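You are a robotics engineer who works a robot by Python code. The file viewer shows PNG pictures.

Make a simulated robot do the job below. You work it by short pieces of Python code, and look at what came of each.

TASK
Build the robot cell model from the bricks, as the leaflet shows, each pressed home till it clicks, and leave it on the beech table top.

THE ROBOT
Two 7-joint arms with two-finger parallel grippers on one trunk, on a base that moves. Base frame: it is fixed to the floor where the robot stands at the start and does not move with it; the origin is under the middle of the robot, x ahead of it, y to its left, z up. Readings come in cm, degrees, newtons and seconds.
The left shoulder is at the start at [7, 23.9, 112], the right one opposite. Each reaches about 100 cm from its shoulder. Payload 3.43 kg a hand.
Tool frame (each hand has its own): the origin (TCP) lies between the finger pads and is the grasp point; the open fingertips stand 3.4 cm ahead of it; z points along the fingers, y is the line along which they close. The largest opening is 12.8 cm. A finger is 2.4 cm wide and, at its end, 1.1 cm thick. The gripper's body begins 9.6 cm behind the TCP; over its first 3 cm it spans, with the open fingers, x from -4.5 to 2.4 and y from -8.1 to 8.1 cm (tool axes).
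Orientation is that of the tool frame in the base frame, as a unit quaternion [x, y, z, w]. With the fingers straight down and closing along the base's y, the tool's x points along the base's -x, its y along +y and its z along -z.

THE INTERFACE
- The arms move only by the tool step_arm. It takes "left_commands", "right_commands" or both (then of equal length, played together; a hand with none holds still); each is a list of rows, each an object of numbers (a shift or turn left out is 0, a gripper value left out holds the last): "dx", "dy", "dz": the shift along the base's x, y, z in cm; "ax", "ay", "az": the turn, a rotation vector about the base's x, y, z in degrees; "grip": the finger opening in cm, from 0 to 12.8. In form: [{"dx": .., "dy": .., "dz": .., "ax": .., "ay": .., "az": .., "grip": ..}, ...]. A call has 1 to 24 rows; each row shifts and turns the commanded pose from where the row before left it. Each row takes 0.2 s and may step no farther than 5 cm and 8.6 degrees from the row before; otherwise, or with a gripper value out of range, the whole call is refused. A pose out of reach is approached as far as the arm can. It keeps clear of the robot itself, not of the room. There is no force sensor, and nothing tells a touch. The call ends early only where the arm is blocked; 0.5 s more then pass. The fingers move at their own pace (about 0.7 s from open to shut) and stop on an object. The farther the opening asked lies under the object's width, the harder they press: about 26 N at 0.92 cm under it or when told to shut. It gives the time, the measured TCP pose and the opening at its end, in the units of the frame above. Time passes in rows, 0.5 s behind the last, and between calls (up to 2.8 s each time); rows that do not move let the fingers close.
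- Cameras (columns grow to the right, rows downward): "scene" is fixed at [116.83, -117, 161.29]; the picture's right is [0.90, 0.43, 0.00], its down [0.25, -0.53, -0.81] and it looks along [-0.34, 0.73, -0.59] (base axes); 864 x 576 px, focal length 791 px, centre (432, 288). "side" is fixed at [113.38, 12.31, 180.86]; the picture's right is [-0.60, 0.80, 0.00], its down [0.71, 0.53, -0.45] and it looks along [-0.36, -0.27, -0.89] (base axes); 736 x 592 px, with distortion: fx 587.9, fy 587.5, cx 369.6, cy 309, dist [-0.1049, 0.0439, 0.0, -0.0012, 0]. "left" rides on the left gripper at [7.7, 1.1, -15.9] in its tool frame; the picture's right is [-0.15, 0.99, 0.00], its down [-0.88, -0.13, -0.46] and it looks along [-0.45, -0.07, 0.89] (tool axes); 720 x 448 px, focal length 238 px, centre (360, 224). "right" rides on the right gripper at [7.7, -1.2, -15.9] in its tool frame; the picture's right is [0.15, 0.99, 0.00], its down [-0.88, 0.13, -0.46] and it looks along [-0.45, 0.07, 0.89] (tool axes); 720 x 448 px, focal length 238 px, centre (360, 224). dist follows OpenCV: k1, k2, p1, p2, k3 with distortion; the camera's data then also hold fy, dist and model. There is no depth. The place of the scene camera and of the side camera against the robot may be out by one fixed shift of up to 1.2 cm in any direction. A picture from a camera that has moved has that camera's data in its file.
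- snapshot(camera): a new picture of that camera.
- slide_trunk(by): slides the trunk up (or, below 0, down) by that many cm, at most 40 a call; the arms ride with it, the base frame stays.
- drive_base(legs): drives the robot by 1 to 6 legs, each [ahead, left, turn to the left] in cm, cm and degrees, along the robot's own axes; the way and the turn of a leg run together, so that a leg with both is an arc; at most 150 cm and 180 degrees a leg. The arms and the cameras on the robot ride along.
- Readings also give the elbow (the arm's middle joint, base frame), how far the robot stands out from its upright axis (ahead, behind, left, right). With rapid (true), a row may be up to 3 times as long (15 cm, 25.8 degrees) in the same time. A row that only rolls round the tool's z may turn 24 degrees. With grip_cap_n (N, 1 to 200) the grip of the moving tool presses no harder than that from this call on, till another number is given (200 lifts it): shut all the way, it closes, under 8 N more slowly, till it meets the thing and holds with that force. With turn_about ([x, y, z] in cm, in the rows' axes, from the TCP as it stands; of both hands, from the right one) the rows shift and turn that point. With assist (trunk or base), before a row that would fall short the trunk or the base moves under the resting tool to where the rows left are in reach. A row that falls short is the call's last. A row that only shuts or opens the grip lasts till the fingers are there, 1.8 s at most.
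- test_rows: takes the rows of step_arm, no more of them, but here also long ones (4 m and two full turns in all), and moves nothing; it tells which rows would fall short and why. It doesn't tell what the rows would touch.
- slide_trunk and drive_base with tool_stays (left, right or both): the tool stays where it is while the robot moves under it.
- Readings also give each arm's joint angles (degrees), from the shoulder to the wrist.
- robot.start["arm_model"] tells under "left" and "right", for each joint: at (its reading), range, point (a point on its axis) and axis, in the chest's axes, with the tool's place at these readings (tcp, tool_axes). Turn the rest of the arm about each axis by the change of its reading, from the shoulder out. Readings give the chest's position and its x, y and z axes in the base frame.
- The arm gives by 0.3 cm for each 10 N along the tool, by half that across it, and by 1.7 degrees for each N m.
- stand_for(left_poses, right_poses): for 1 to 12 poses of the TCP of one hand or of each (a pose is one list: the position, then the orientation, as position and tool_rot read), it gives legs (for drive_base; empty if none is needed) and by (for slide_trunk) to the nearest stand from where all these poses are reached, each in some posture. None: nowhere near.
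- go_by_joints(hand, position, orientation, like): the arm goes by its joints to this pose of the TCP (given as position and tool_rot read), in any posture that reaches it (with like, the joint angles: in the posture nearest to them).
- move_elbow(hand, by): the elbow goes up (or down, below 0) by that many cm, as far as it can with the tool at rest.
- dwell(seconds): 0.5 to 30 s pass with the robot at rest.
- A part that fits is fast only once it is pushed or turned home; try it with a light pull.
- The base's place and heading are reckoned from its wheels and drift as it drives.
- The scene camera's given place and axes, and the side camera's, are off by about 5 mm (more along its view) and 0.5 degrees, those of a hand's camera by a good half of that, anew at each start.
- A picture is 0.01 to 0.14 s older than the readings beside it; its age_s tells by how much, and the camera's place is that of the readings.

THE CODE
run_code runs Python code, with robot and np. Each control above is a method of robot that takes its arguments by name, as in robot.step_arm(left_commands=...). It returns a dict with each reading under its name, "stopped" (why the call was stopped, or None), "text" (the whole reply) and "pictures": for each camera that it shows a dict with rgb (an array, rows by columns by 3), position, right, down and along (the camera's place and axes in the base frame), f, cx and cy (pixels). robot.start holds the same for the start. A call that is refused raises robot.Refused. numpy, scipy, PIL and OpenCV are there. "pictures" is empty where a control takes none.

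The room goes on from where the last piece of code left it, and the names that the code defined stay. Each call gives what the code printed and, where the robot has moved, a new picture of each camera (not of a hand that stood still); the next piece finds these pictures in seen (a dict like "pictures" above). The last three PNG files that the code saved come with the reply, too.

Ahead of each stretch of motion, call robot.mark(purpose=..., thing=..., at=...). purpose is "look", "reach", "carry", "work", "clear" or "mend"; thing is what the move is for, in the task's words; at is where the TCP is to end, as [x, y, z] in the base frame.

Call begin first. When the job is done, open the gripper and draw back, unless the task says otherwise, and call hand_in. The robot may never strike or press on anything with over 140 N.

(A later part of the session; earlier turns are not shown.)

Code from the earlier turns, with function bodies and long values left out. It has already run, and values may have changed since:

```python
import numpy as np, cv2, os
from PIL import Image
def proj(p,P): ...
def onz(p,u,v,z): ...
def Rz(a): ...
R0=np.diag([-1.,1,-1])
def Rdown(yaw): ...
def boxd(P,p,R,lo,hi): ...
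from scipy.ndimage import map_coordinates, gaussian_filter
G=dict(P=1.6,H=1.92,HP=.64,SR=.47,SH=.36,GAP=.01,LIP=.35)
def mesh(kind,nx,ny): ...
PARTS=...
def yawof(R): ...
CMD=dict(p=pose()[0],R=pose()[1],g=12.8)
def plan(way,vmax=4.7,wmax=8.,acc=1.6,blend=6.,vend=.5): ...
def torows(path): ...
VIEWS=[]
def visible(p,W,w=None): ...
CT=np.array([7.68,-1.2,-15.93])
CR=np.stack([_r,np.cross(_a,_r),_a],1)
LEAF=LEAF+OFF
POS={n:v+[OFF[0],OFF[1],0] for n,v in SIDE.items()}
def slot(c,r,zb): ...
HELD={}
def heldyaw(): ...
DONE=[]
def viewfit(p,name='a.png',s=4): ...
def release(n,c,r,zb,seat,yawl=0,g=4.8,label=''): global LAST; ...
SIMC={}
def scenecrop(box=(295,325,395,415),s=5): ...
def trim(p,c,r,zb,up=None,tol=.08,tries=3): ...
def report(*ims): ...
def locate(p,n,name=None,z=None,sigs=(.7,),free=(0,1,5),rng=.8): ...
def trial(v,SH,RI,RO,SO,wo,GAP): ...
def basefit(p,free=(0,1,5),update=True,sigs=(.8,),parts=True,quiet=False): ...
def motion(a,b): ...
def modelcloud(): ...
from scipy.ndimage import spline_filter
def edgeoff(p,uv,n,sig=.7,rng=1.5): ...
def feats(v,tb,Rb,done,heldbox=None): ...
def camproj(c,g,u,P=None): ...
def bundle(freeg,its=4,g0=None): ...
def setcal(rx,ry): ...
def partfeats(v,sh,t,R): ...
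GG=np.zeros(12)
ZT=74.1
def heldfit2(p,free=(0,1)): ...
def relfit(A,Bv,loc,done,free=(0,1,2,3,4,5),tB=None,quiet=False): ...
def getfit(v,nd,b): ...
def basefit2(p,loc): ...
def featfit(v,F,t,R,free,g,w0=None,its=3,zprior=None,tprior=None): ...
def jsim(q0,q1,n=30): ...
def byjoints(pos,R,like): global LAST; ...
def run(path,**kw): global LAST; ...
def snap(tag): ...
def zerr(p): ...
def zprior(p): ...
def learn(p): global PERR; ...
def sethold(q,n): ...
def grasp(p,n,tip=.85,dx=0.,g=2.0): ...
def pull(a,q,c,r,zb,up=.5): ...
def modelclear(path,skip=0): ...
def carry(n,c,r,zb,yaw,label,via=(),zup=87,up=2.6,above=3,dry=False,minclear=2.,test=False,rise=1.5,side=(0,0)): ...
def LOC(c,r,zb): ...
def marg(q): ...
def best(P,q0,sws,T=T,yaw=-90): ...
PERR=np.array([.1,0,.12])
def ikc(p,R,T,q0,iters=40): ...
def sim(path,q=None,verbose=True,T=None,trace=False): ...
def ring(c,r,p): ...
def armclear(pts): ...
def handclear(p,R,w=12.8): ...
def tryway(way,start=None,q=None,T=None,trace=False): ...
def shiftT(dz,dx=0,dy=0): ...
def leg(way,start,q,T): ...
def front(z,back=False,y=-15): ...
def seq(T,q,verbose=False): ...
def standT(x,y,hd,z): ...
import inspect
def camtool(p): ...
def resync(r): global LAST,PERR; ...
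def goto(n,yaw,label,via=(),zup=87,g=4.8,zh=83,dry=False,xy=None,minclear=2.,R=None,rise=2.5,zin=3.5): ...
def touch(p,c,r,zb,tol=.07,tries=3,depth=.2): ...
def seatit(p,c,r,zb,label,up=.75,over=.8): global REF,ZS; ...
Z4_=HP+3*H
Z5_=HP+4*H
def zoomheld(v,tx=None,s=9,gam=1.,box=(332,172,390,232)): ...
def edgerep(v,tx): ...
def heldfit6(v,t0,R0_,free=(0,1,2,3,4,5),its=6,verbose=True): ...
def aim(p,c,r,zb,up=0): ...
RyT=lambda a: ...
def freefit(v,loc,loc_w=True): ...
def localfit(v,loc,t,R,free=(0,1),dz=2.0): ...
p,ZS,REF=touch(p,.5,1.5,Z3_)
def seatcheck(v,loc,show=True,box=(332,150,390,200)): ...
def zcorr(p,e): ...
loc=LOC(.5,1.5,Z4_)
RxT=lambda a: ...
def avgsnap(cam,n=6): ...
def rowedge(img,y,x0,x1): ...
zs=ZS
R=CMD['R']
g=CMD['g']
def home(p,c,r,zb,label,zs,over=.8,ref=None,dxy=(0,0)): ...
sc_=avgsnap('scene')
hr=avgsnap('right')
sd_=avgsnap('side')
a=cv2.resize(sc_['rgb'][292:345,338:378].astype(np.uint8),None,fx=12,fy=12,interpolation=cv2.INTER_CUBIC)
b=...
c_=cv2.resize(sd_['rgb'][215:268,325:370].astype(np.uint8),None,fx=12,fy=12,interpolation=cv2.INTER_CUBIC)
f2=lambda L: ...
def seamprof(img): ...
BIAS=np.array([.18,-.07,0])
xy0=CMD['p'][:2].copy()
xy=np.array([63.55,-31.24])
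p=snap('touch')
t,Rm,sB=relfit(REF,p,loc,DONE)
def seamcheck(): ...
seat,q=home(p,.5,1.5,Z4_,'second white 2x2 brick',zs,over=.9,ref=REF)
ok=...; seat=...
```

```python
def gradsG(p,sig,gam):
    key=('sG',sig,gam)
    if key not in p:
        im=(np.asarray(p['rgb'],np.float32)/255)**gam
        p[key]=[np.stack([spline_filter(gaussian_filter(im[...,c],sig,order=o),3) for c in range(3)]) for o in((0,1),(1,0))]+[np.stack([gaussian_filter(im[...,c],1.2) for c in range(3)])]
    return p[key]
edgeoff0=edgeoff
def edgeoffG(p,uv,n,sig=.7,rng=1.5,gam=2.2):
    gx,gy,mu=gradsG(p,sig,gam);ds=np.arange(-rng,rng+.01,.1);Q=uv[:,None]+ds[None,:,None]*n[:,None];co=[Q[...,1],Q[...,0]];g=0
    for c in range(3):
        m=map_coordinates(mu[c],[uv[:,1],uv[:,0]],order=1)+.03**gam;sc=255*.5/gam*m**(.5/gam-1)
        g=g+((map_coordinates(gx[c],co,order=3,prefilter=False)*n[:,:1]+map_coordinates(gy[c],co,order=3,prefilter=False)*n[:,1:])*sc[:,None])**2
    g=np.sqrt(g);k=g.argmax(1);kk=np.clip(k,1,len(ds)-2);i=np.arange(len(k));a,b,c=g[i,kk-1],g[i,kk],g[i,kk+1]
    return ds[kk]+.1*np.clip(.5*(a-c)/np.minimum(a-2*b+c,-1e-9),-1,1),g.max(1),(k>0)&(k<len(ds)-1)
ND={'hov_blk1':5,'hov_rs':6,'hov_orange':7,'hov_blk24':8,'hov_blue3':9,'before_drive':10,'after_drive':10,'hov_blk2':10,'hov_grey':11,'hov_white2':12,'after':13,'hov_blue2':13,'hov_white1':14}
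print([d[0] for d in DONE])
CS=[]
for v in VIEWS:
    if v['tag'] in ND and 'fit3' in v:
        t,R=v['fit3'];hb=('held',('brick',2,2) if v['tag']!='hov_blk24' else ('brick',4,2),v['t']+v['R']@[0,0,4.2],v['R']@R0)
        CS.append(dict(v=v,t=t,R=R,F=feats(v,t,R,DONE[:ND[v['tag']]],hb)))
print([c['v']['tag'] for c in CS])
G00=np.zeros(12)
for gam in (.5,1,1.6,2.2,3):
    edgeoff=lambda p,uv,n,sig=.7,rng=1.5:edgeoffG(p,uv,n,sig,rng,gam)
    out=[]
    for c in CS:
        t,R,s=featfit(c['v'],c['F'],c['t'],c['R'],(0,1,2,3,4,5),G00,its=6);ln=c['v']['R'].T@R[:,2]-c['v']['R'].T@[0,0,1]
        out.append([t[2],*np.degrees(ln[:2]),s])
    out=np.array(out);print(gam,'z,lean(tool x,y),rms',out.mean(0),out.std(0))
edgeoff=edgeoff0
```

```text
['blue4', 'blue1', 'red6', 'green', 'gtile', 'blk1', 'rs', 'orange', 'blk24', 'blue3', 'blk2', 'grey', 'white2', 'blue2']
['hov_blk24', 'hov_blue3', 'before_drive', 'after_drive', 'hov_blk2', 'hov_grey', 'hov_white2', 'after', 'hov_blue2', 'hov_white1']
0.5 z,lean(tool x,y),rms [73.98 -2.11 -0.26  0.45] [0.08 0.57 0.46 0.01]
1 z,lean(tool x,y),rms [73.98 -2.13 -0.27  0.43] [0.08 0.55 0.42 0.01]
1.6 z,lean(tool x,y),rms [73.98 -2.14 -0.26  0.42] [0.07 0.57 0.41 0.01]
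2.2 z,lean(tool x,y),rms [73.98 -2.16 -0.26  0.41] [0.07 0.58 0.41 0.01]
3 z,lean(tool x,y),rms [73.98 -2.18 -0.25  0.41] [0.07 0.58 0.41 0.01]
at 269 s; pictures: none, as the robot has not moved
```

```python
edgeoff=lambda p,uv,n,sig=.7,rng=1.5:edgeoffG(p,uv,n,sig,rng,2.2)
for c in CS:
    v=c['v']
    row=[]
    for nm,m in (('all',np.ones(len(c['F'][0]),bool)),('holes',c['F'][3]==1),('edges',(c['F'][3]==0)|(c['F'][3]==3)),('baseholes',(c['F'][3]==1)&(c['F'][0][:,2]<1.2))):
        F=[a[m] for a in c['F']];t,R,s=featfit(v,F,c['t'],c['R'],(0,1,2,3,4,5),G00,its=8);ln=v['R'].T@R[:,2]-v['R'].T@[0,0,1]
        row.append(f"{nm} z{t[2]:.2f} ln {np.degrees(ln[0]):5.1f} {np.degrees(ln[1]):5.1f} r{s:.2f}")
    print(v['tag'][:10].ljust(10),round(yawof(v['R'])),' | '.join(row))
edgeoff=edgeoff0;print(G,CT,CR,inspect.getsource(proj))
```

```text
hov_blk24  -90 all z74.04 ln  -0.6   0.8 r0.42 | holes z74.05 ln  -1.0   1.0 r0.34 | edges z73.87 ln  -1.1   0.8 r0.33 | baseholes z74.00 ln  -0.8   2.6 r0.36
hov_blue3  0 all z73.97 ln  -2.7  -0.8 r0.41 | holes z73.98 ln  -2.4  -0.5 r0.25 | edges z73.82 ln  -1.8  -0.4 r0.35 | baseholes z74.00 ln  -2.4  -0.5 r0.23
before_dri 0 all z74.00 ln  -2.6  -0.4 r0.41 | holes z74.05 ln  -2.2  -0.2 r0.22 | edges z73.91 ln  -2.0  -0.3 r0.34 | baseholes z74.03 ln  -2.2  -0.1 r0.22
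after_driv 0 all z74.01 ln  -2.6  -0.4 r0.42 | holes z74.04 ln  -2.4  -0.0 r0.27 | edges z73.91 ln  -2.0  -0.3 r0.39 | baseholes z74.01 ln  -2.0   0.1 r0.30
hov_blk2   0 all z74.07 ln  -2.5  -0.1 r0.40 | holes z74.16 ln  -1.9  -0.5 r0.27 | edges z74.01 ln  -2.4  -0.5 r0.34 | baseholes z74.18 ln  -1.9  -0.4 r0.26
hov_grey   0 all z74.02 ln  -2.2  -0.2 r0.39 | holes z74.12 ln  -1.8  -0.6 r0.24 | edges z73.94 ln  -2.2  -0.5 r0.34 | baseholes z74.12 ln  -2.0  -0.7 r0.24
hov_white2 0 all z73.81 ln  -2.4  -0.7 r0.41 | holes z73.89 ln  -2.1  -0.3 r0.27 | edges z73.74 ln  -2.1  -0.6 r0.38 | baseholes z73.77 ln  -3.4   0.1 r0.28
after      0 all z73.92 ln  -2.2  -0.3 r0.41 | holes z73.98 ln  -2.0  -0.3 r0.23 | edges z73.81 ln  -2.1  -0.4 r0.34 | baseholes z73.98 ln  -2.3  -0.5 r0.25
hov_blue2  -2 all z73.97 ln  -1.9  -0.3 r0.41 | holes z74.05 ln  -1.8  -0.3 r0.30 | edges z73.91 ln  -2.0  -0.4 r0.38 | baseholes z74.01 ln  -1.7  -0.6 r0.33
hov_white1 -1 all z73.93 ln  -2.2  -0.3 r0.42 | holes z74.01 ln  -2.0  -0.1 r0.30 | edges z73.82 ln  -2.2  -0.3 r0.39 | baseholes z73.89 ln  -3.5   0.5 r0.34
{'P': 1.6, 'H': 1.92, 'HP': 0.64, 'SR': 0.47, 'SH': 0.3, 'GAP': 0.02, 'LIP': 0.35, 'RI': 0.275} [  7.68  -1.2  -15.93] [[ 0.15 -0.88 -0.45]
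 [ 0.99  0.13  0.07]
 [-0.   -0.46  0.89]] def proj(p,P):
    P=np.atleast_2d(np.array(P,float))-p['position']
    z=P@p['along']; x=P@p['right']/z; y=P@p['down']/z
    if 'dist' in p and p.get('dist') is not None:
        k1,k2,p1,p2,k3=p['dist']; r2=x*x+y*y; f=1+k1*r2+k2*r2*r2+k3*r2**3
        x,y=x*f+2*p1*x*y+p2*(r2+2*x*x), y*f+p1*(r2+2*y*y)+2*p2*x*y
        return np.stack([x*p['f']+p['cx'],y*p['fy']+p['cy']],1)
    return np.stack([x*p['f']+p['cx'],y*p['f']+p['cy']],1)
at 269 s; pictures: none, as the robot has not moved
```

```python
edgeoff=lambda p,uv,n,sig=.7,rng=1.5:edgeoffG(p,uv,n,sig,rng,2.2)
ALL=DONE+[('white1',PARTS['white1'][0],LOC(.5,1.5,Z4_),0)]
pv=[v for v in VIEWS if v['tag']=='pull' and 'fit3' in v];print(len(pv))
pv=pv[-8:]   # orange, blk24, blue3, blk2, grey, white2, blue2, white1
PC=[]
for v,k in zip(pv,range(7,15)):
    n,sh,loc_,a=ALL[k];t,R=v['fit3'];hb=('held',sh,t+R@loc_,R@Rz(a));F=feats(v,t,R,ALL[:k],hb);PC.append((v,k,F))
def postclick(g,kinds,verbose=True,hk=(1,)):
    out=[]
    for v,k,F in PC:
        n,sh,loc_,a=ALL[k];t,R=v['fit3'];m=np.isin(F[3],kinds);t,R,s=featfit(v,[x[m] for x in F],t,R,(0,1,2,3,4,5),g,its=8)
        th,Rh=t+R@loc_,R@Rz(a);Fh=partfeats(v,sh,th,Rh);m=np.isin(Fh[3],hk);t2,R2,s2=featfit(v,[x[m] for x in Fh],th,Rh,(0,1),g,its=6)
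        d=v['R'].T@(t2-th);out.append(d[:2])
        if verbose: print(n.ljust(7),round(yawof(v['R'])),'seat',v['R'].T@(th-v['t']),'part-seat (tool)',d[:2],round(s,2),round(s2,2),'lean',np.degrees((v['R'].T@R[:,2])[:2]))
    out=np.array(out);print(kinds,hk,'mean',out.mean(0),'std',out.std(0))
postclick(G00,(1,));postclick(G00,(0,3),hk=(0,3));postclick(GG,(0,1,2,3),hk=(0,1,2,3))
edgeoff=edgeoff0
```

```text
8
orange  180 seat [-0.06 -0.06  4.55] part-seat (tool) [-0.05  0.05] 0.36 0.2 lean [0.04 0.96]
blk24   -89 seat [-0.22  0.    4.06] part-seat (tool) [ 0.07 -0.  ] 0.25 0.55 lean [1.53 0.04]
blue3   0 seat [-0.3  -0.02  4.19] part-seat (tool) [0.   0.01] 0.22 0.37 lean [-1.09  1.87]
blk2    0 seat [0.01 0.   4.39] part-seat (tool) [-0.02  0.04] 0.27 0.28 lean [-0.53 -1.18]
grey    0 seat [-0.09  0.01  4.34] part-seat (tool) [0.01 0.03] 0.26 0.19 lean [-0.46 -1.1 ]
white2  0 seat [-0.02 -0.05  4.67] part-seat (tool) [ 0.   -0.01] 0.27 0.32 lean [-4.97  2.7 ]
blue2   -2 seat [-0.09 -0.01  4.15] part-seat (tool) [-0.01  0.04] 0.28 0.37 lean [-0.18 -0.85]
white1  -1 seat [-0.05  0.    4.17] part-seat (tool) [0.   0.01] 0.26 0.32 lean [-0.88 -0.32]
(1,) (1,) mean [0.   0.02] std [0.03 0.02]
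orange  180 seat [-0.06 -0.01  4.59] part-seat (tool) [-0.01 -0.01] 0.39 0.38 lean [-0.65  0.83]
blk24   -89 seat [-0.25  0.02  4.27] part-seat (tool) [-0.05  0.02] 0.33 0.41 lean [ 3.02 -0.19]
blue3   0 seat [-0.3  -0.02  4.37] part-seat (tool) [-0.04 -0.01] 0.36 0.31 lean [-0.61  2.06]
blk2    0 seat [0.01 0.02 4.51] part-seat (tool) [-0.02 -0.01] 0.35 0.3 lean [-0.53 -1.02]
grey    0 seat [-0.11  0.03  4.51] part-seat (tool) [ 0.01 -0.01] 0.36 0.25 lean [-0.6  -1.17]
white2  0 seat [-0.04 -0.07  4.79] part-seat (tool) [ 0.03 -0.01] 0.41 0.36 lean [-5.11  2.47]
blue2   -2 seat [-0.1   0.01  4.3 ] part-seat (tool) [-0.02  0.02] 0.37 0.29 lean [-0.26 -0.79]
white1  -1 seat [-0.05 -0.02  4.3 ] part-seat (tool) [-0.02  0.03] 0.39 0.33 lean [-0.99 -0.51]
(0, 3) (0, 3) mean [-0.02  0.  ] std [0.02 0.02]
orange  180 seat [-0.03 -0.01  4.36] part-seat (tool) [0.02 0.01] 0.36 0.27 lean [-0.87  0.47]
blk24   -89 seat [-0.24  0.03  4.09] part-seat (tool) [-0.   -0.01] 0.35 0.48 lean [1.99 0.05]
blue3   0 seat [-0.31 -0.02  4.16] part-seat (tool) [0.01 0.01] 0.33 0.38 lean [-1.16  1.89]
blk2    0 seat [0.01 0.01 4.35] part-seat (tool) [-0.01  0.03] 0.37 0.32 lean [-0.6  -0.97]
grey    0 seat [-0.1   0.02  4.32] part-seat (tool) [0.01 0.01] 0.35 0.32 lean [-0.52 -0.99]
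white2  0 seat [-0.02 -0.05  4.62] part-seat (tool) [ 0.02 -0.01] 0.37 0.43 lean [-5.04  2.57]
blue2   -2 seat [-0.08  0.01  4.14] part-seat (tool) [-0.02  0.02] 0.37 0.34 lean [-0.15 -0.64]
white1  -1 seat [-0.04  0.    4.13] part-seat (tool) [-0.03  0.01] 0.38 0.33 lean [-0.91 -0.41]
(0, 1, 2, 3) (0, 1, 2, 3) mean [-0.    0.01] std [0.02 0.01]
at 269 s; pictures: none, as the robot has not moved
```

```python
edgeoff=lambda p,uv,n,sig=.7,rng=1.5:edgeoffG(p,uv,n,sig,rng,2.2)
def basefit2(p,loc):
    if 'fit3' in p: return p['fit3']
    t,R=basefit(p,free=(0,1,2,5),quiet=True)
    for k in range(2):
        hb=('held',PARTS[HELD['n']][0],p['t']+p['R']@HELD['t'],p['R']@HELD['R']) if HELD else ('held',('tile',1,1),p['t']-[0,0,50],np.eye(3))
        F=feats(p,t,R,DONE,hb);d=np.linalg.norm(proj(p,F[0]@R.T+t)-proj(p,t+R@loc),axis=1);w0=.4+np.exp(-(d/60)**2)
        t,R,s=featfit(p,F,t,R,(0,1,2,3,4,5),GG,w0,its=6)
    p['z1']=s
    POS['base']=np.r_[t[:2],np.degrees(np.arctan2(R[1,0],R[0,0]))];p['fit3']=(t,R);p['basepts']=(F[0]@R.T+t)[F[3]!=2];return t,R
G0=.38;BIAS=np.zeros(3)
release('white1',.5,1.5,Z4_,seat,label='second white 2x2 brick')
print(POS['beam'],PARTS['beam'])
viaF2=[[59,-23,88,-8],[59,-10,86.5,-12],[62,10,85,-10]]
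path=goto('beam',-2,'white 2x8 beam',via=viaF2,zup=88.2,zh=83,zin=2,rise=2,dry=True)
q_=sim(path,verbose=False);sim([(np.r_[POS['beam'][:2],z],Rdown(-2),4.8) for z in (81,79.5,78.0)],q=q_)
print(robot.test_rows(right_commands=torows(path[::-2][::-1]))['text'])
```

```text
released white1 4.73 None
[67.79 25.61 -1.88] (('brick', 8, 2), 67.2, 26.4, -1)
rows 17 clear {'up': 9.1, 'fore': 10.8, 'fing': 2.7, 'body': 4.1, 'cam': 11.3, 'fl': 7.8} margin 4 j 4 end q [  65   26  -91   82 -111   75  -76] sw -3 err 0.01
clear of model 2.7
rows 3 clear {'up': 8.2, 'fore': 9.9, 'fing': 5.2, 'body': 5.5, 'cam': 13.4, 'fl': 11.3} margin 42 j 6 end q [  61   24  -92   75 -113   71  -78] sw -3 err 0.0
every row is in reach
at 270 s; pictures: scene, right, side
```

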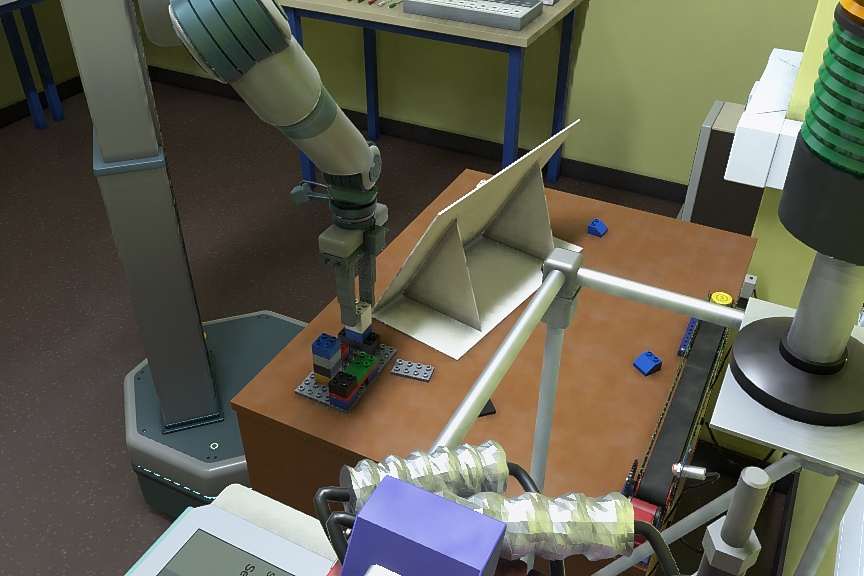

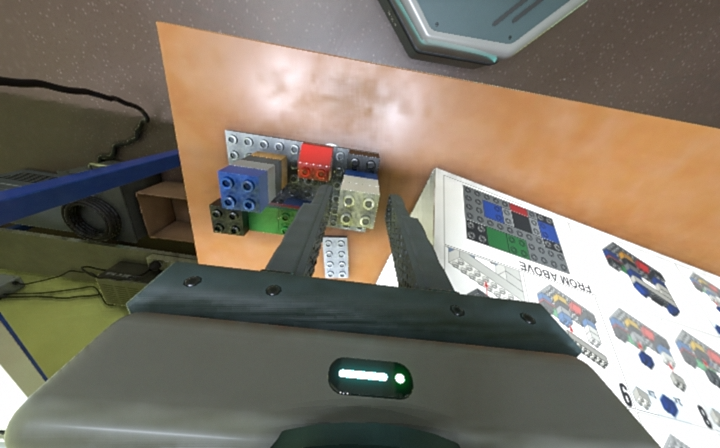

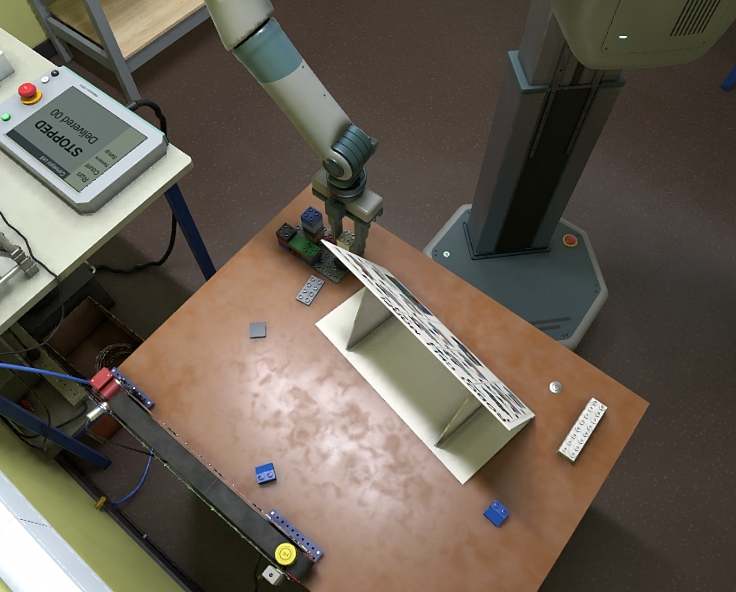

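```python
p0=snap('after');t,R=basefit2(p0,loc);print(t,POS['base'],np.degrees(R[:2,2]),p0['z1'])
ims=[cv2.resize(np.asarray(v['rgb'])[125:170,305:355],None,fx=8,fy=8,interpolation=cv2.INTER_CUBIC) for v in (VIEWS[-10],VIEWS[-9],VIEWS[-3],VIEWS[-2],VIEWS[-1])];print([v['tag'] for v in (VIEWS[-10],VIEWS[-9],VIEWS[-3],VIEWS[-2],VIEWS[-1])])
Image.fromarray(np.hstack(ims)).save('z1.png')
for v in (VIEWS[-2],VIEWS[-1]):
    a=np.asarray(v['rgb']).astype(float).min(2)[135:155,315:345];i,j=np.unravel_index(a.argmax(),a.shape);print(j+315,i+135,onz(v,j+315,i+135,ZT) if onz.__code__.co_argcount>3 else onz(v,(j+315,i+135),ZT))
```

```text
after cam-cmd [ 0.08 -0.12  0.03] tilt [0.21 1.25]
[ 65.02 -37.94  73.91] [ 65.02 -37.94  89.18] [ 2.   -0.33] 0.37412265181471366
['touch', 'touch', 'press', 'pull', 'after']
328 144 [ 60.28 -35.36  74.1 ]
330 144 [ 60.16 -35.1   74.1 ]
at 270 s; pictures: z1.png
```

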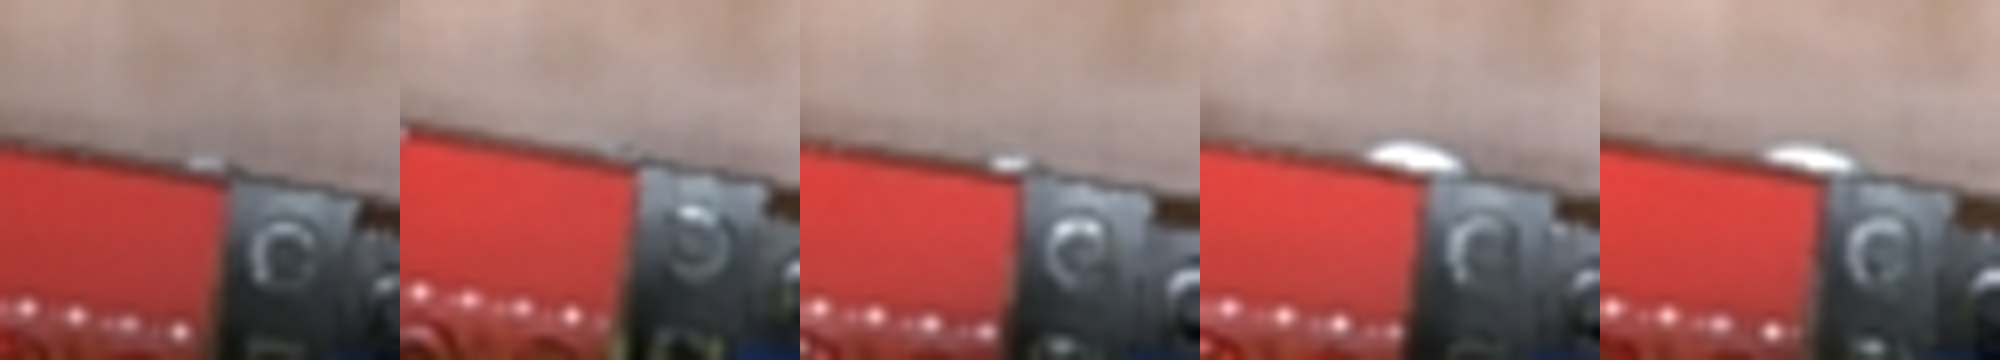

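```python
ims=[]
for cam in ('scene','side','right','left'):
    v=robot.start['pictures'][cam];v=dict(v)
    for k in('position','right','down','along'): v[k]=np.array(v[k],float)
    try:
        u,w=proj(v,[[62,-36,ZT]])[0];print(cam,u,w)
        if 0<u<v['rgb'].shape[1] and 0<w<v['rgb'].shape[0]:
            ims.append(np.array(Image.fromarray(v['rgb']).crop((int(u)-70,int(w)-60,int(u)+70,int(w)+60)).resize((560,480),Image.BICUBIC)))
    except Exception as e: print(cam,e)
Image.fromarray(np.hstack(ims)).save('z1.png')
ims=[];tags=[]
for i,v in enumerate(VIEWS):
    if v['tag'].startswith('hov') or v['tag'].startswith('h_') or i<6:
        W=np.array([[60.2,-35.2,ZT]])
        if visible(v,W)[0] and np.linalg.norm(v['position']-W[0])<45:
            u,w=proj(v,W)[0];a=np.array(Image.fromarray(v['rgb']).crop((int(u)-40,int(w)-40,int(u)+40,int(w)+40)).resize((240,240),Image.BICUBIC));cv2.circle(a,(120,120),14,(255,0,255),1);cv2.putText(a,f"{i} {v['tag']}",(2,14),0,.5,(0,255,255),1);ims.append(a)
print(len(ims));ims+= [np.zeros_like(ims[0])]*(-len(ims)%7)
Image.fromarray(np.vstack([np.hstack(ims[i:i+7]) for i in range(0,len(ims),7)])).save('z2.png')
```

```text
scene 339.9193120894602 368.418873277304
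side 332.78049647632224 244.92926690475653
right 419.8965572334236 226.54366227978792
left 124.64961488543824 147.2764457714141
17
at 270 s; pictures: z2.png
```

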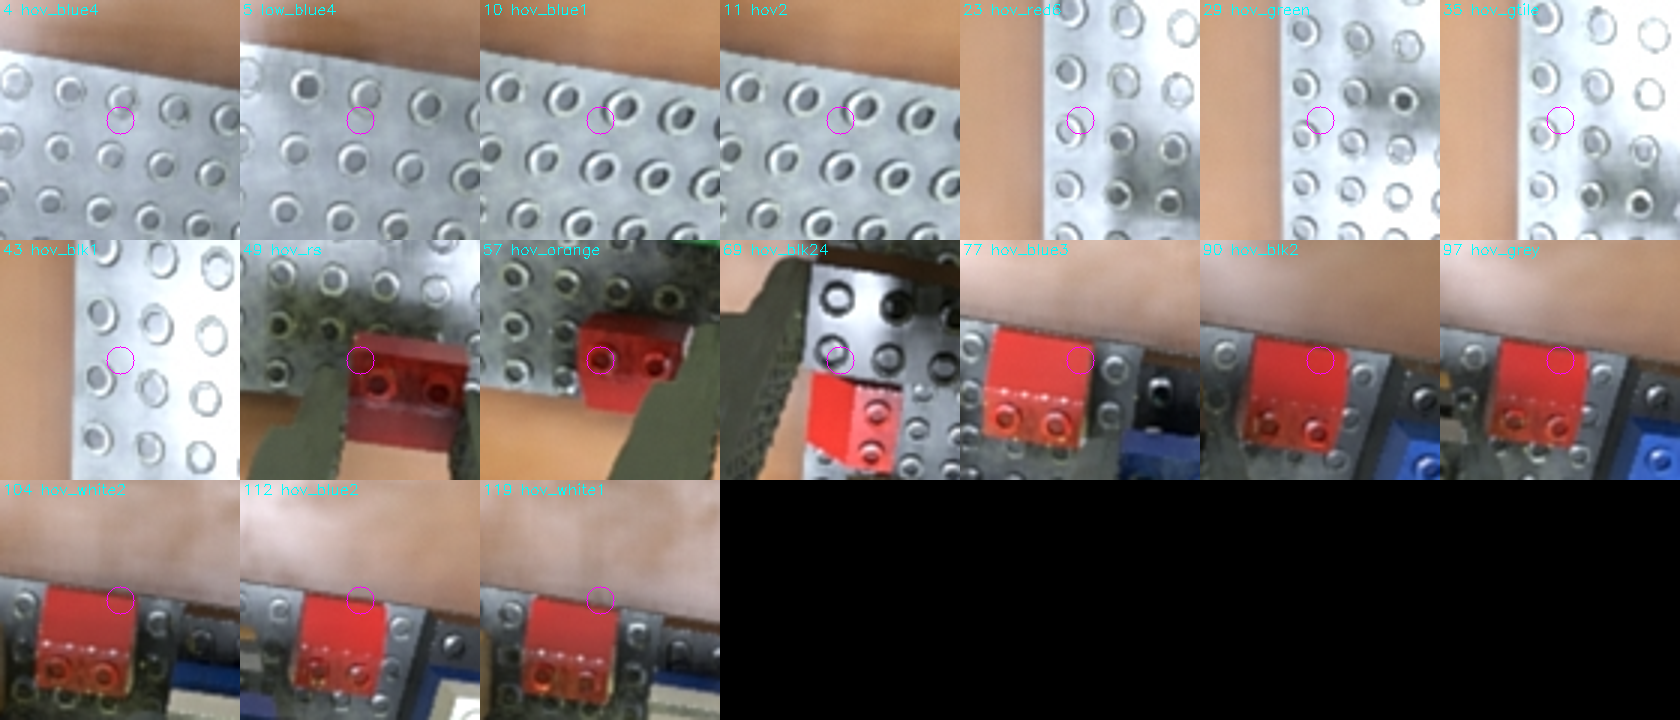

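```python
p=goto('beam',-2,'white 2x8 beam',via=viaF2,zup=88.2,zh=83,zin=2,rise=2);im=locate(p,'beam');Image.fromarray(im).save('a.png')
```

```text
rows 17 clear {'up': 9.1, 'fore': 10.8, 'fing': 2.7, 'body': 4.1, 'cam': 11.3, 'fl': 7.8} margin 4 j 4 end q [  65   26  -91   82 -111   75  -76] sw -3 err 0.01
clear of model 2.7
t274.2 pos [67.67 25.43 83.09] err [-0.12 -0.18  0.09] yaw -2.2 w 4.73 q [  67   27  -94   84 -110   73  -73] sw -1
   h_beam cam-cmd [-0.08 -0.08  0.32] tilt [ 0.1  -0.58]
beam at [67.53 25.99 -1.7 ] moved [-0.26  0.38  0.19] scores [10.2, 10.2, 7.1]
at 274 s; pictures: scene, right, side, a.png
```

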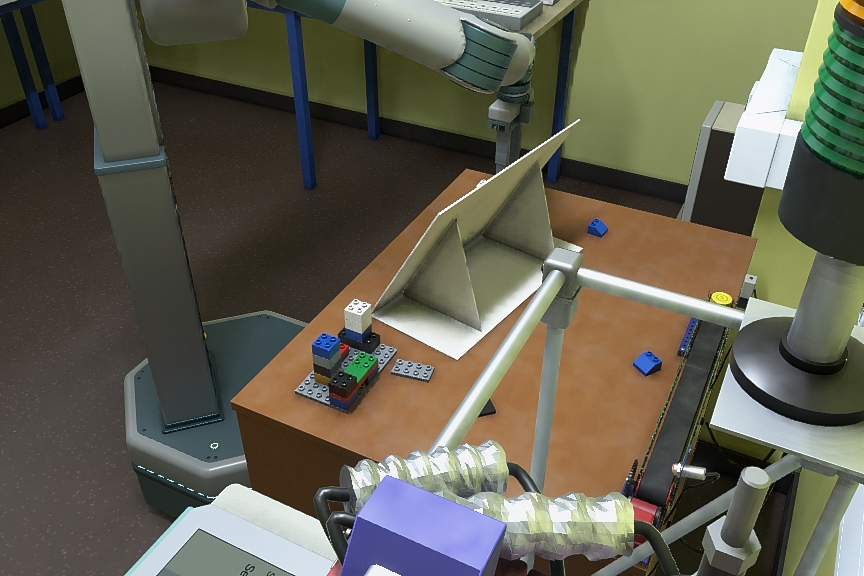

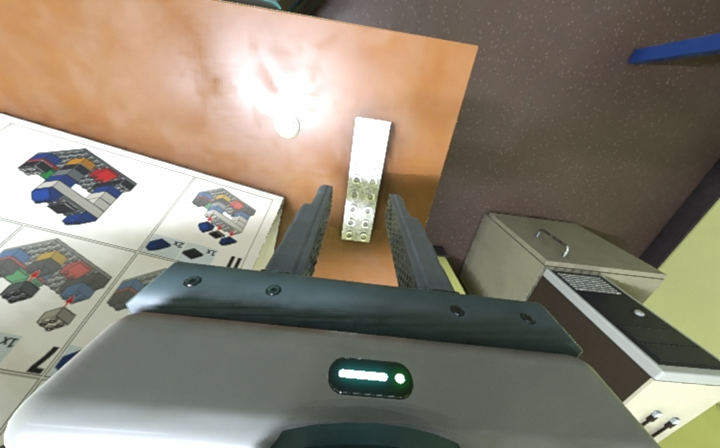

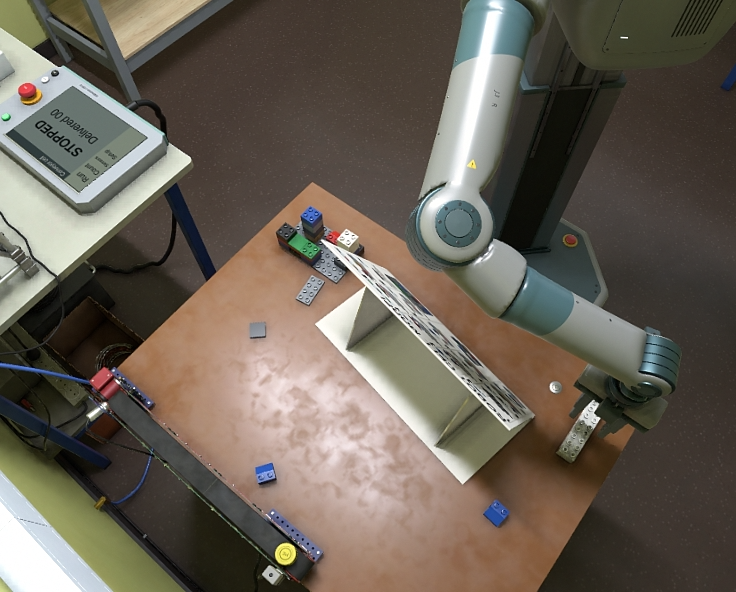

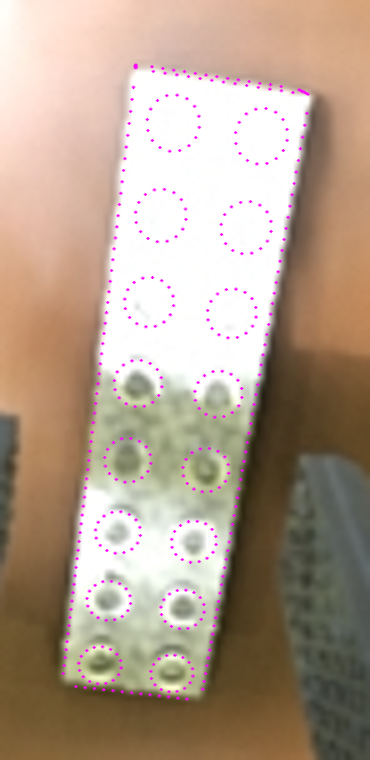

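```python
q,im=grasp(p,'beam',tip=.4)
heldfit6(q,HELD['t'],HELD['R'],free=(0,1,2,3,4,5))
viaBm=[[62,10,85.5,-25],[58.5,-10,88.5,-55],[59.5,-24,91,-85]]
path=carry('beam',3.5,1.5,Z5_,-90,'white 2x8 beam',via=viaBm,zup=82.5,above=2.3,dry=True,test=True)
def heldleaf(path):
    V=mesh(*PARTS[HELD['n']][0])[0];lo=(V@HELD['R'].T+HELD['t']).min(0);hi=(V@HELD['R'].T+HELD['t']).max(0);return min(boxd(LEAF,p_,R_,lo,hi) for p_,R_,_ in path)
print(heldleaf(path));sim(path,trace=True);Image.fromarray(im).save('a.png')
```

```text
t276.4 pos [67.57 26.01 77.57] err [-0.04 -0.06 -0.  ] yaw -1.7 w 3.08 q [  63   24  -95   76 -112   68  -77] sw -0
   held_beam cam-cmd [-0.04 -0.09  0.18] tilt [ 0.27 -0.45]
beam at [67.58 25.97 -1.72] moved [ 0.05 -0.02 -0.02] scores [9.4, 9.4, 9.4]
held [-0.04 -0.01  3.62] yaw in hand 0.07 seen 0.17
held_beam [-0.01  0.02  3.64] rot(tool) [-1.29  0.98 -0.24] 0.253
rows 19 clear {'up': 9.0, 'fore': 10.7, 'fing': 4.7, 'body': 6.3, 'cam': 11.3, 'fl': 11.6} margin 1 j 4 end q [  41  107 -103  129 -128   37   -5] sw 56 err 0.01
clear of model 2.2
every row is in reach
2.294750699633054
     [67.61 26.07 79.09] -1 [  64   24  -95   77 -111   70  -77] [ 70.77  -5.1  115.39] 0.0 6.4
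     [67.39 25.44 81.86] -5 [  65   26  -94   82 -110   72  -72] [ 71.8   -6.14 116.72] 0.0 7.0
     [66.05 21.61 83.31] -10 [  65   32  -94   92 -112   74  -62] [ 73.18  -9.77 117.3 ] 0.0 6.1
     [64.58 17.39 84.12] -15 [  64   37  -94  101 -115   75  -52] [ 74.04 -13.55 117.52] 0.0 6.9
     [63.15 13.16 84.9 ] -21 [  63   42  -94  109 -117   77  -43] [ 74.54 -17.3  117.76] 0.0 7.5
     [61.96  8.84 85.64] -27 [  61   47  -94  117 -119   77  -35] [ 74.71 -21.19 118.11] 0.0 7.8
     [61.03  4.45 86.33] -33 [  59   52  -94  123 -121   78  -27] [ 74.55 -25.29 118.65] 0.0 7.9
     [60.26  0.03 87.  ] -40 [  57   58  -93  129 -124   78  -20] [ 74.04 -29.53 119.51] 0.0 7.9
     [59.48 -4.39 87.66] -47 [  55   64  -93  134 -126   77  -14] [ 73.14 -33.83 120.76] 0.0 7.8
     [58.94 -8.78 88.34] -53 [  52   70  -94  139 -129   75   -9] [ 71.85 -38.16 122.61] 0.0 7.7
     [ 58.8  -12.61  88.98] -61 [  50   76  -94  141 -130   72   -3] [ 70.32 -41.95 124.84] 0.0 7.3
     [ 58.96 -16.39  89.64] -69 [  48   83  -94  143 -132   68    1] [ 68.45 -45.49 127.61] 0.0 6.7
     [ 59.27 -20.15  90.28] -77 [  47   89  -95  143 -132   64    5] [ 66.26 -48.61 130.77] 0.0 6.0
     [ 59.84 -23.93  90.71] -85 [  45   96  -97  143 -132   58    8] [ 63.86 -51.14 133.99] 0.0 5.0
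     [ 60.87 -28.24  90.91] -87 [  44  102  -98  140 -131   51    3] [ 61.22 -53.18 137.35] 0.0 4.7
     [ 62.1  -32.18  90.86] -89 [  42  106  -99  136 -128   45   -2] [ 59.23 -54.29 139.88] 0.0 6.3
     [ 63.04 -35.13  90.69] -90 [  41  109 -100  133 -126   40   -6] [ 58.12 -54.74 141.39] 0.0 7.4
     [ 63.37 -36.17  89.51] -91 [  41  108 -102  130 -126   37   -6] [ 58.4  -54.64 141.  ] 0.0 7.9
     [ 63.37 -36.17  88.51] -91 [  41  107 -103  129 -128   37   -5] [ 58.94 -54.43 140.22] 0.0 7.8
rows 19 clear {'up': 9.0, 'fore': 10.7, 'fing': 4.7, 'body': 6.3, 'cam': 11.3, 'fl': 11.6} margin 1 j 4 end q [  41  107 -103  129 -128   37   -5] sw 56 err 0.01
at 276 s; pictures: scene, right, side, a.png
```

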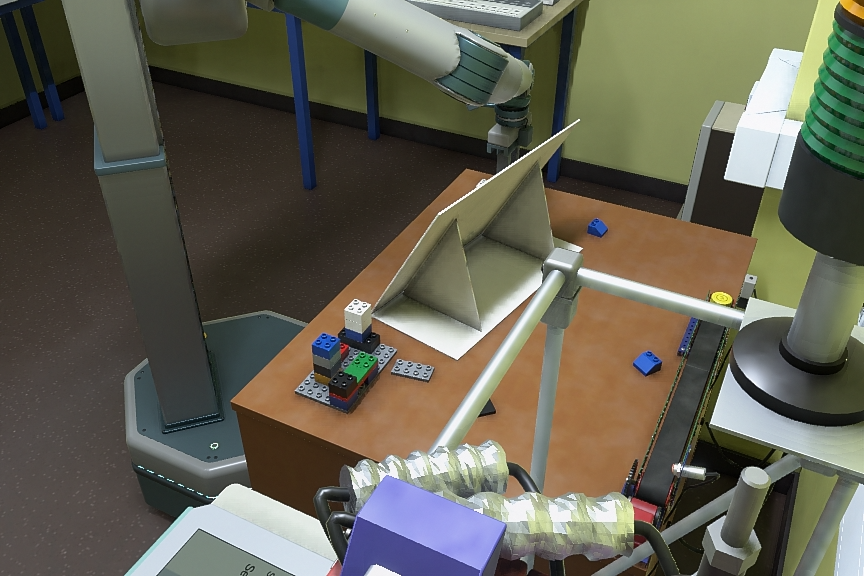

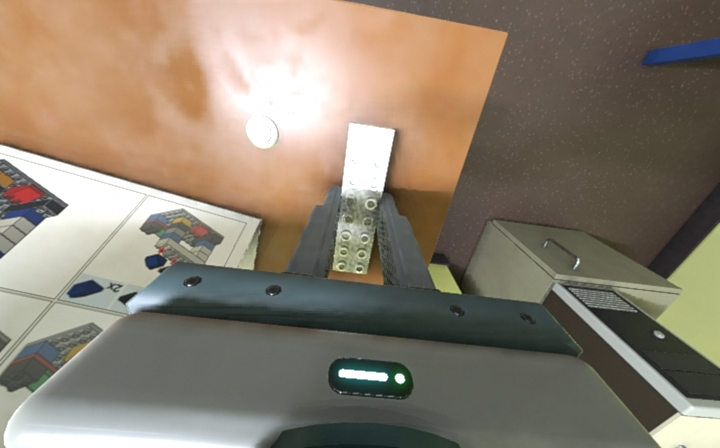

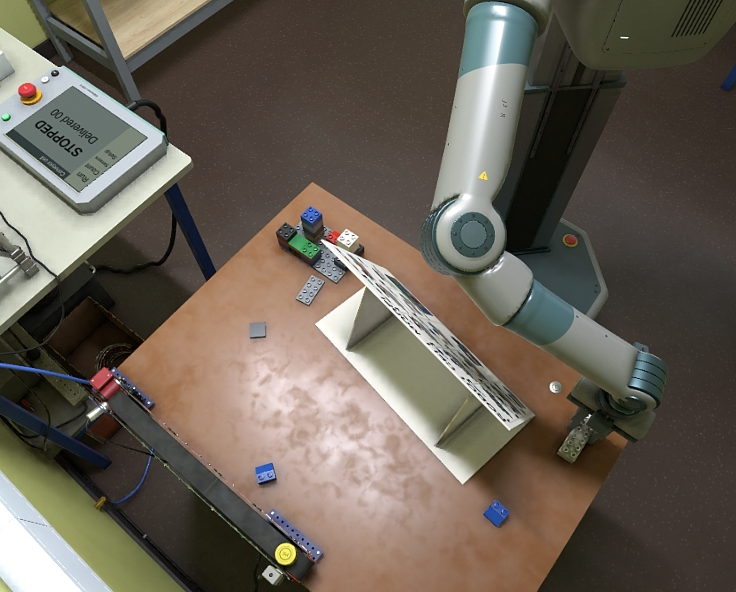

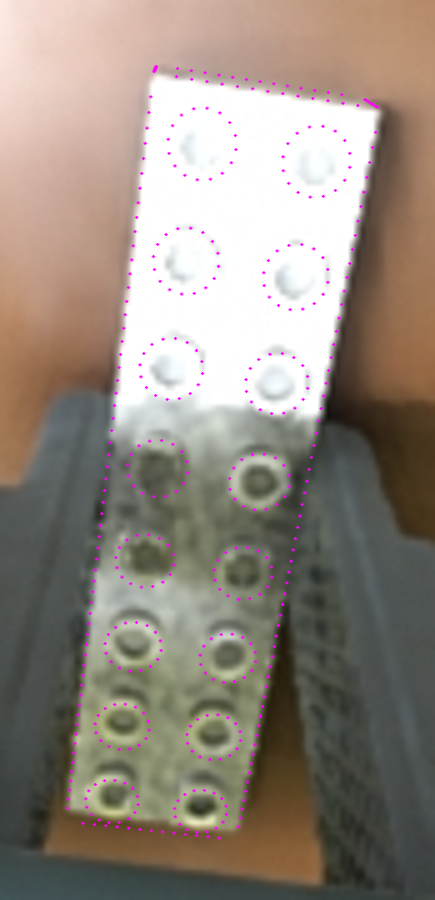

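```python
viaBm=[[61.5,11,84.5,-32],[60,-9,86.5,-68],[60.5,-21,88.8,-88]]
path=carry('beam',3.5,1.5,Z5_,-90,'white 2x8 beam',via=viaBm,zup=82,above=1.6,up=2.2,dry=True,test=True);print(heldleaf(path))
```

```text
rows 18 clear {'up': 8.8, 'fore': 10.5, 'fing': 2.9, 'body': 5.2, 'cam': 11.1, 'fl': 10.3} margin 4 j 4 end q [  37  106 -101  129 -130   36   -3] sw 58 err 0.01
clear of model 1.8
every row is in reach
2.069450865401536
at 276 s; pictures: scene, side
```

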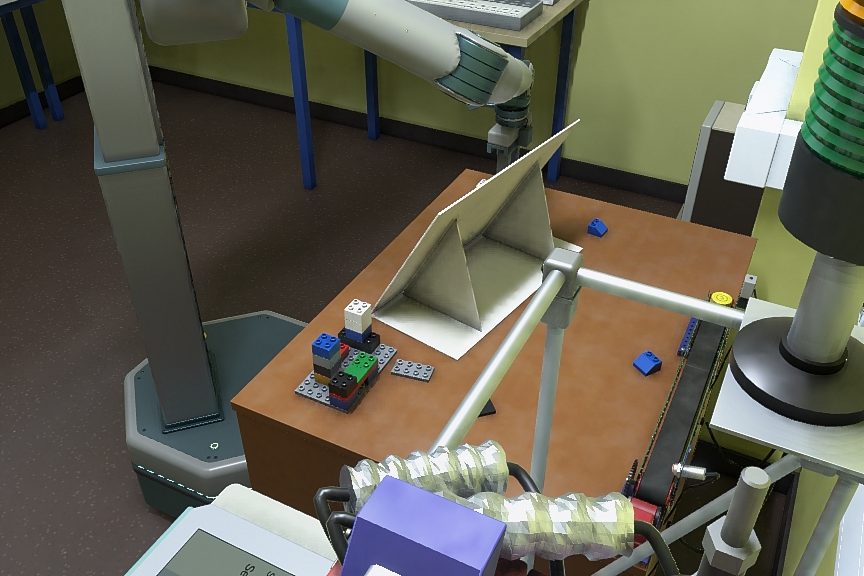

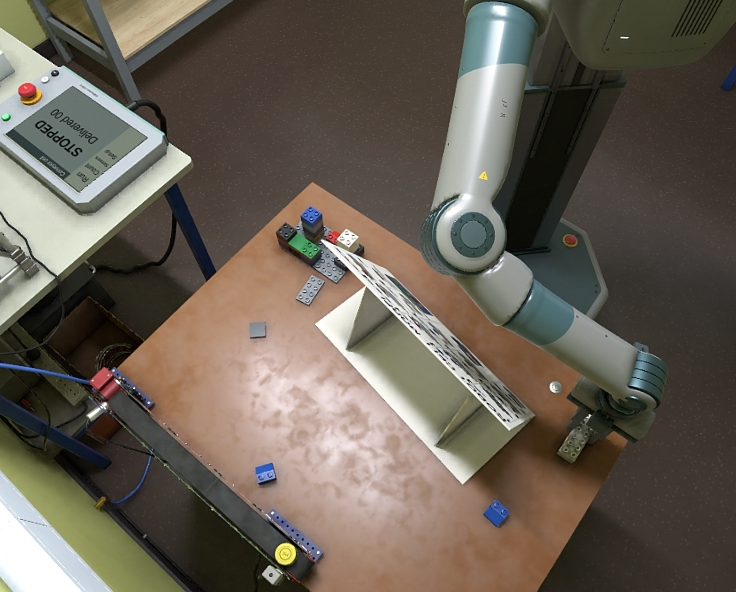

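```python
Rd=Rdown(POS['base'][2]-180-((heldyaw()+45)%90-45));tS=slot(3.5,1.5,Z5_)-Rd@HELD['t'];hov=tS+[-3.4,0,2.2]-PERR;print(tS,hov)
way=[(CMD['p']+[0,0,1.5],CMD['R'],None),(np.r_[CMD['p'][:2],81.5],None,None),([61,19,83.5],Rdown(-20),None),([60,-9,86.3],Rdown(-68),None),([60,-22,88.3],Rd,None),(hov,None,None)]
path=plan(way,wmax=8.4);sim(path);print(modelclear(path),heldleaf(path));tr_=robot.test_rows(right_commands=torows(path[::-2][::-1]))['text'];print(tr_)
assert min(SIMC.values())>2.5 and 'every row' in tr_ and heldleaf(path)>2.5 and modelclear(path)>1.2
robot.mark(purpose='carry',thing='white 2x8 beam',at=[float(x) for x in tS])
run(path);p=snap('hov_beam');learn(p);loc=LOC(3.5,1.5,Z5_)
heldfit6(p,HELD['t'],HELD['R'],free=(0,1,5));heldfit6(p,HELD['t'],HELD['R']);aim(p,3.5,1.5,Z5_);viewfit(p,s=5)
```

```text
[ 63.45 -36.27  86.04] [ 59.97 -36.17  88.11]
rows 18 clear {'up': 8.8, 'fore': 10.5, 'fing': 3.7, 'body': 6.1, 'cam': 14.1, 'fl': 11.3} margin 4 j 4 end q [  34  106 -103  133 -140   35    7] sw 63 err 0.01
1.8 3.5903731807151966
every row is in reach
t280.6 pos [ 60.05 -36.45  88.19] err [ 0.08 -0.28  0.08] yaw -91.0 w 3.08 q [  33  107 -103  134 -142   35    9] sw 64
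   hov_beam cam-cmd [ 0.24 -0.3  -0.02] tilt [-0.33  0.06]
hov_beam [-0.04 -0.02  3.62] rot(tool) [-0.    0.   -0.04] 0.359
hov_beam [-0.06  0.04  3.74] rot(tool) [-1.57  0.51 -0.14] 0.245
   model [ 65.16 -37.9   74.06] 89.23 lean [ 1.04 -0.59] rms 0.40 | part against seat [-3.52 -0.16  2.04] yaw off -0.19
at 281 s; pictures: scene, right, side, a.png
```

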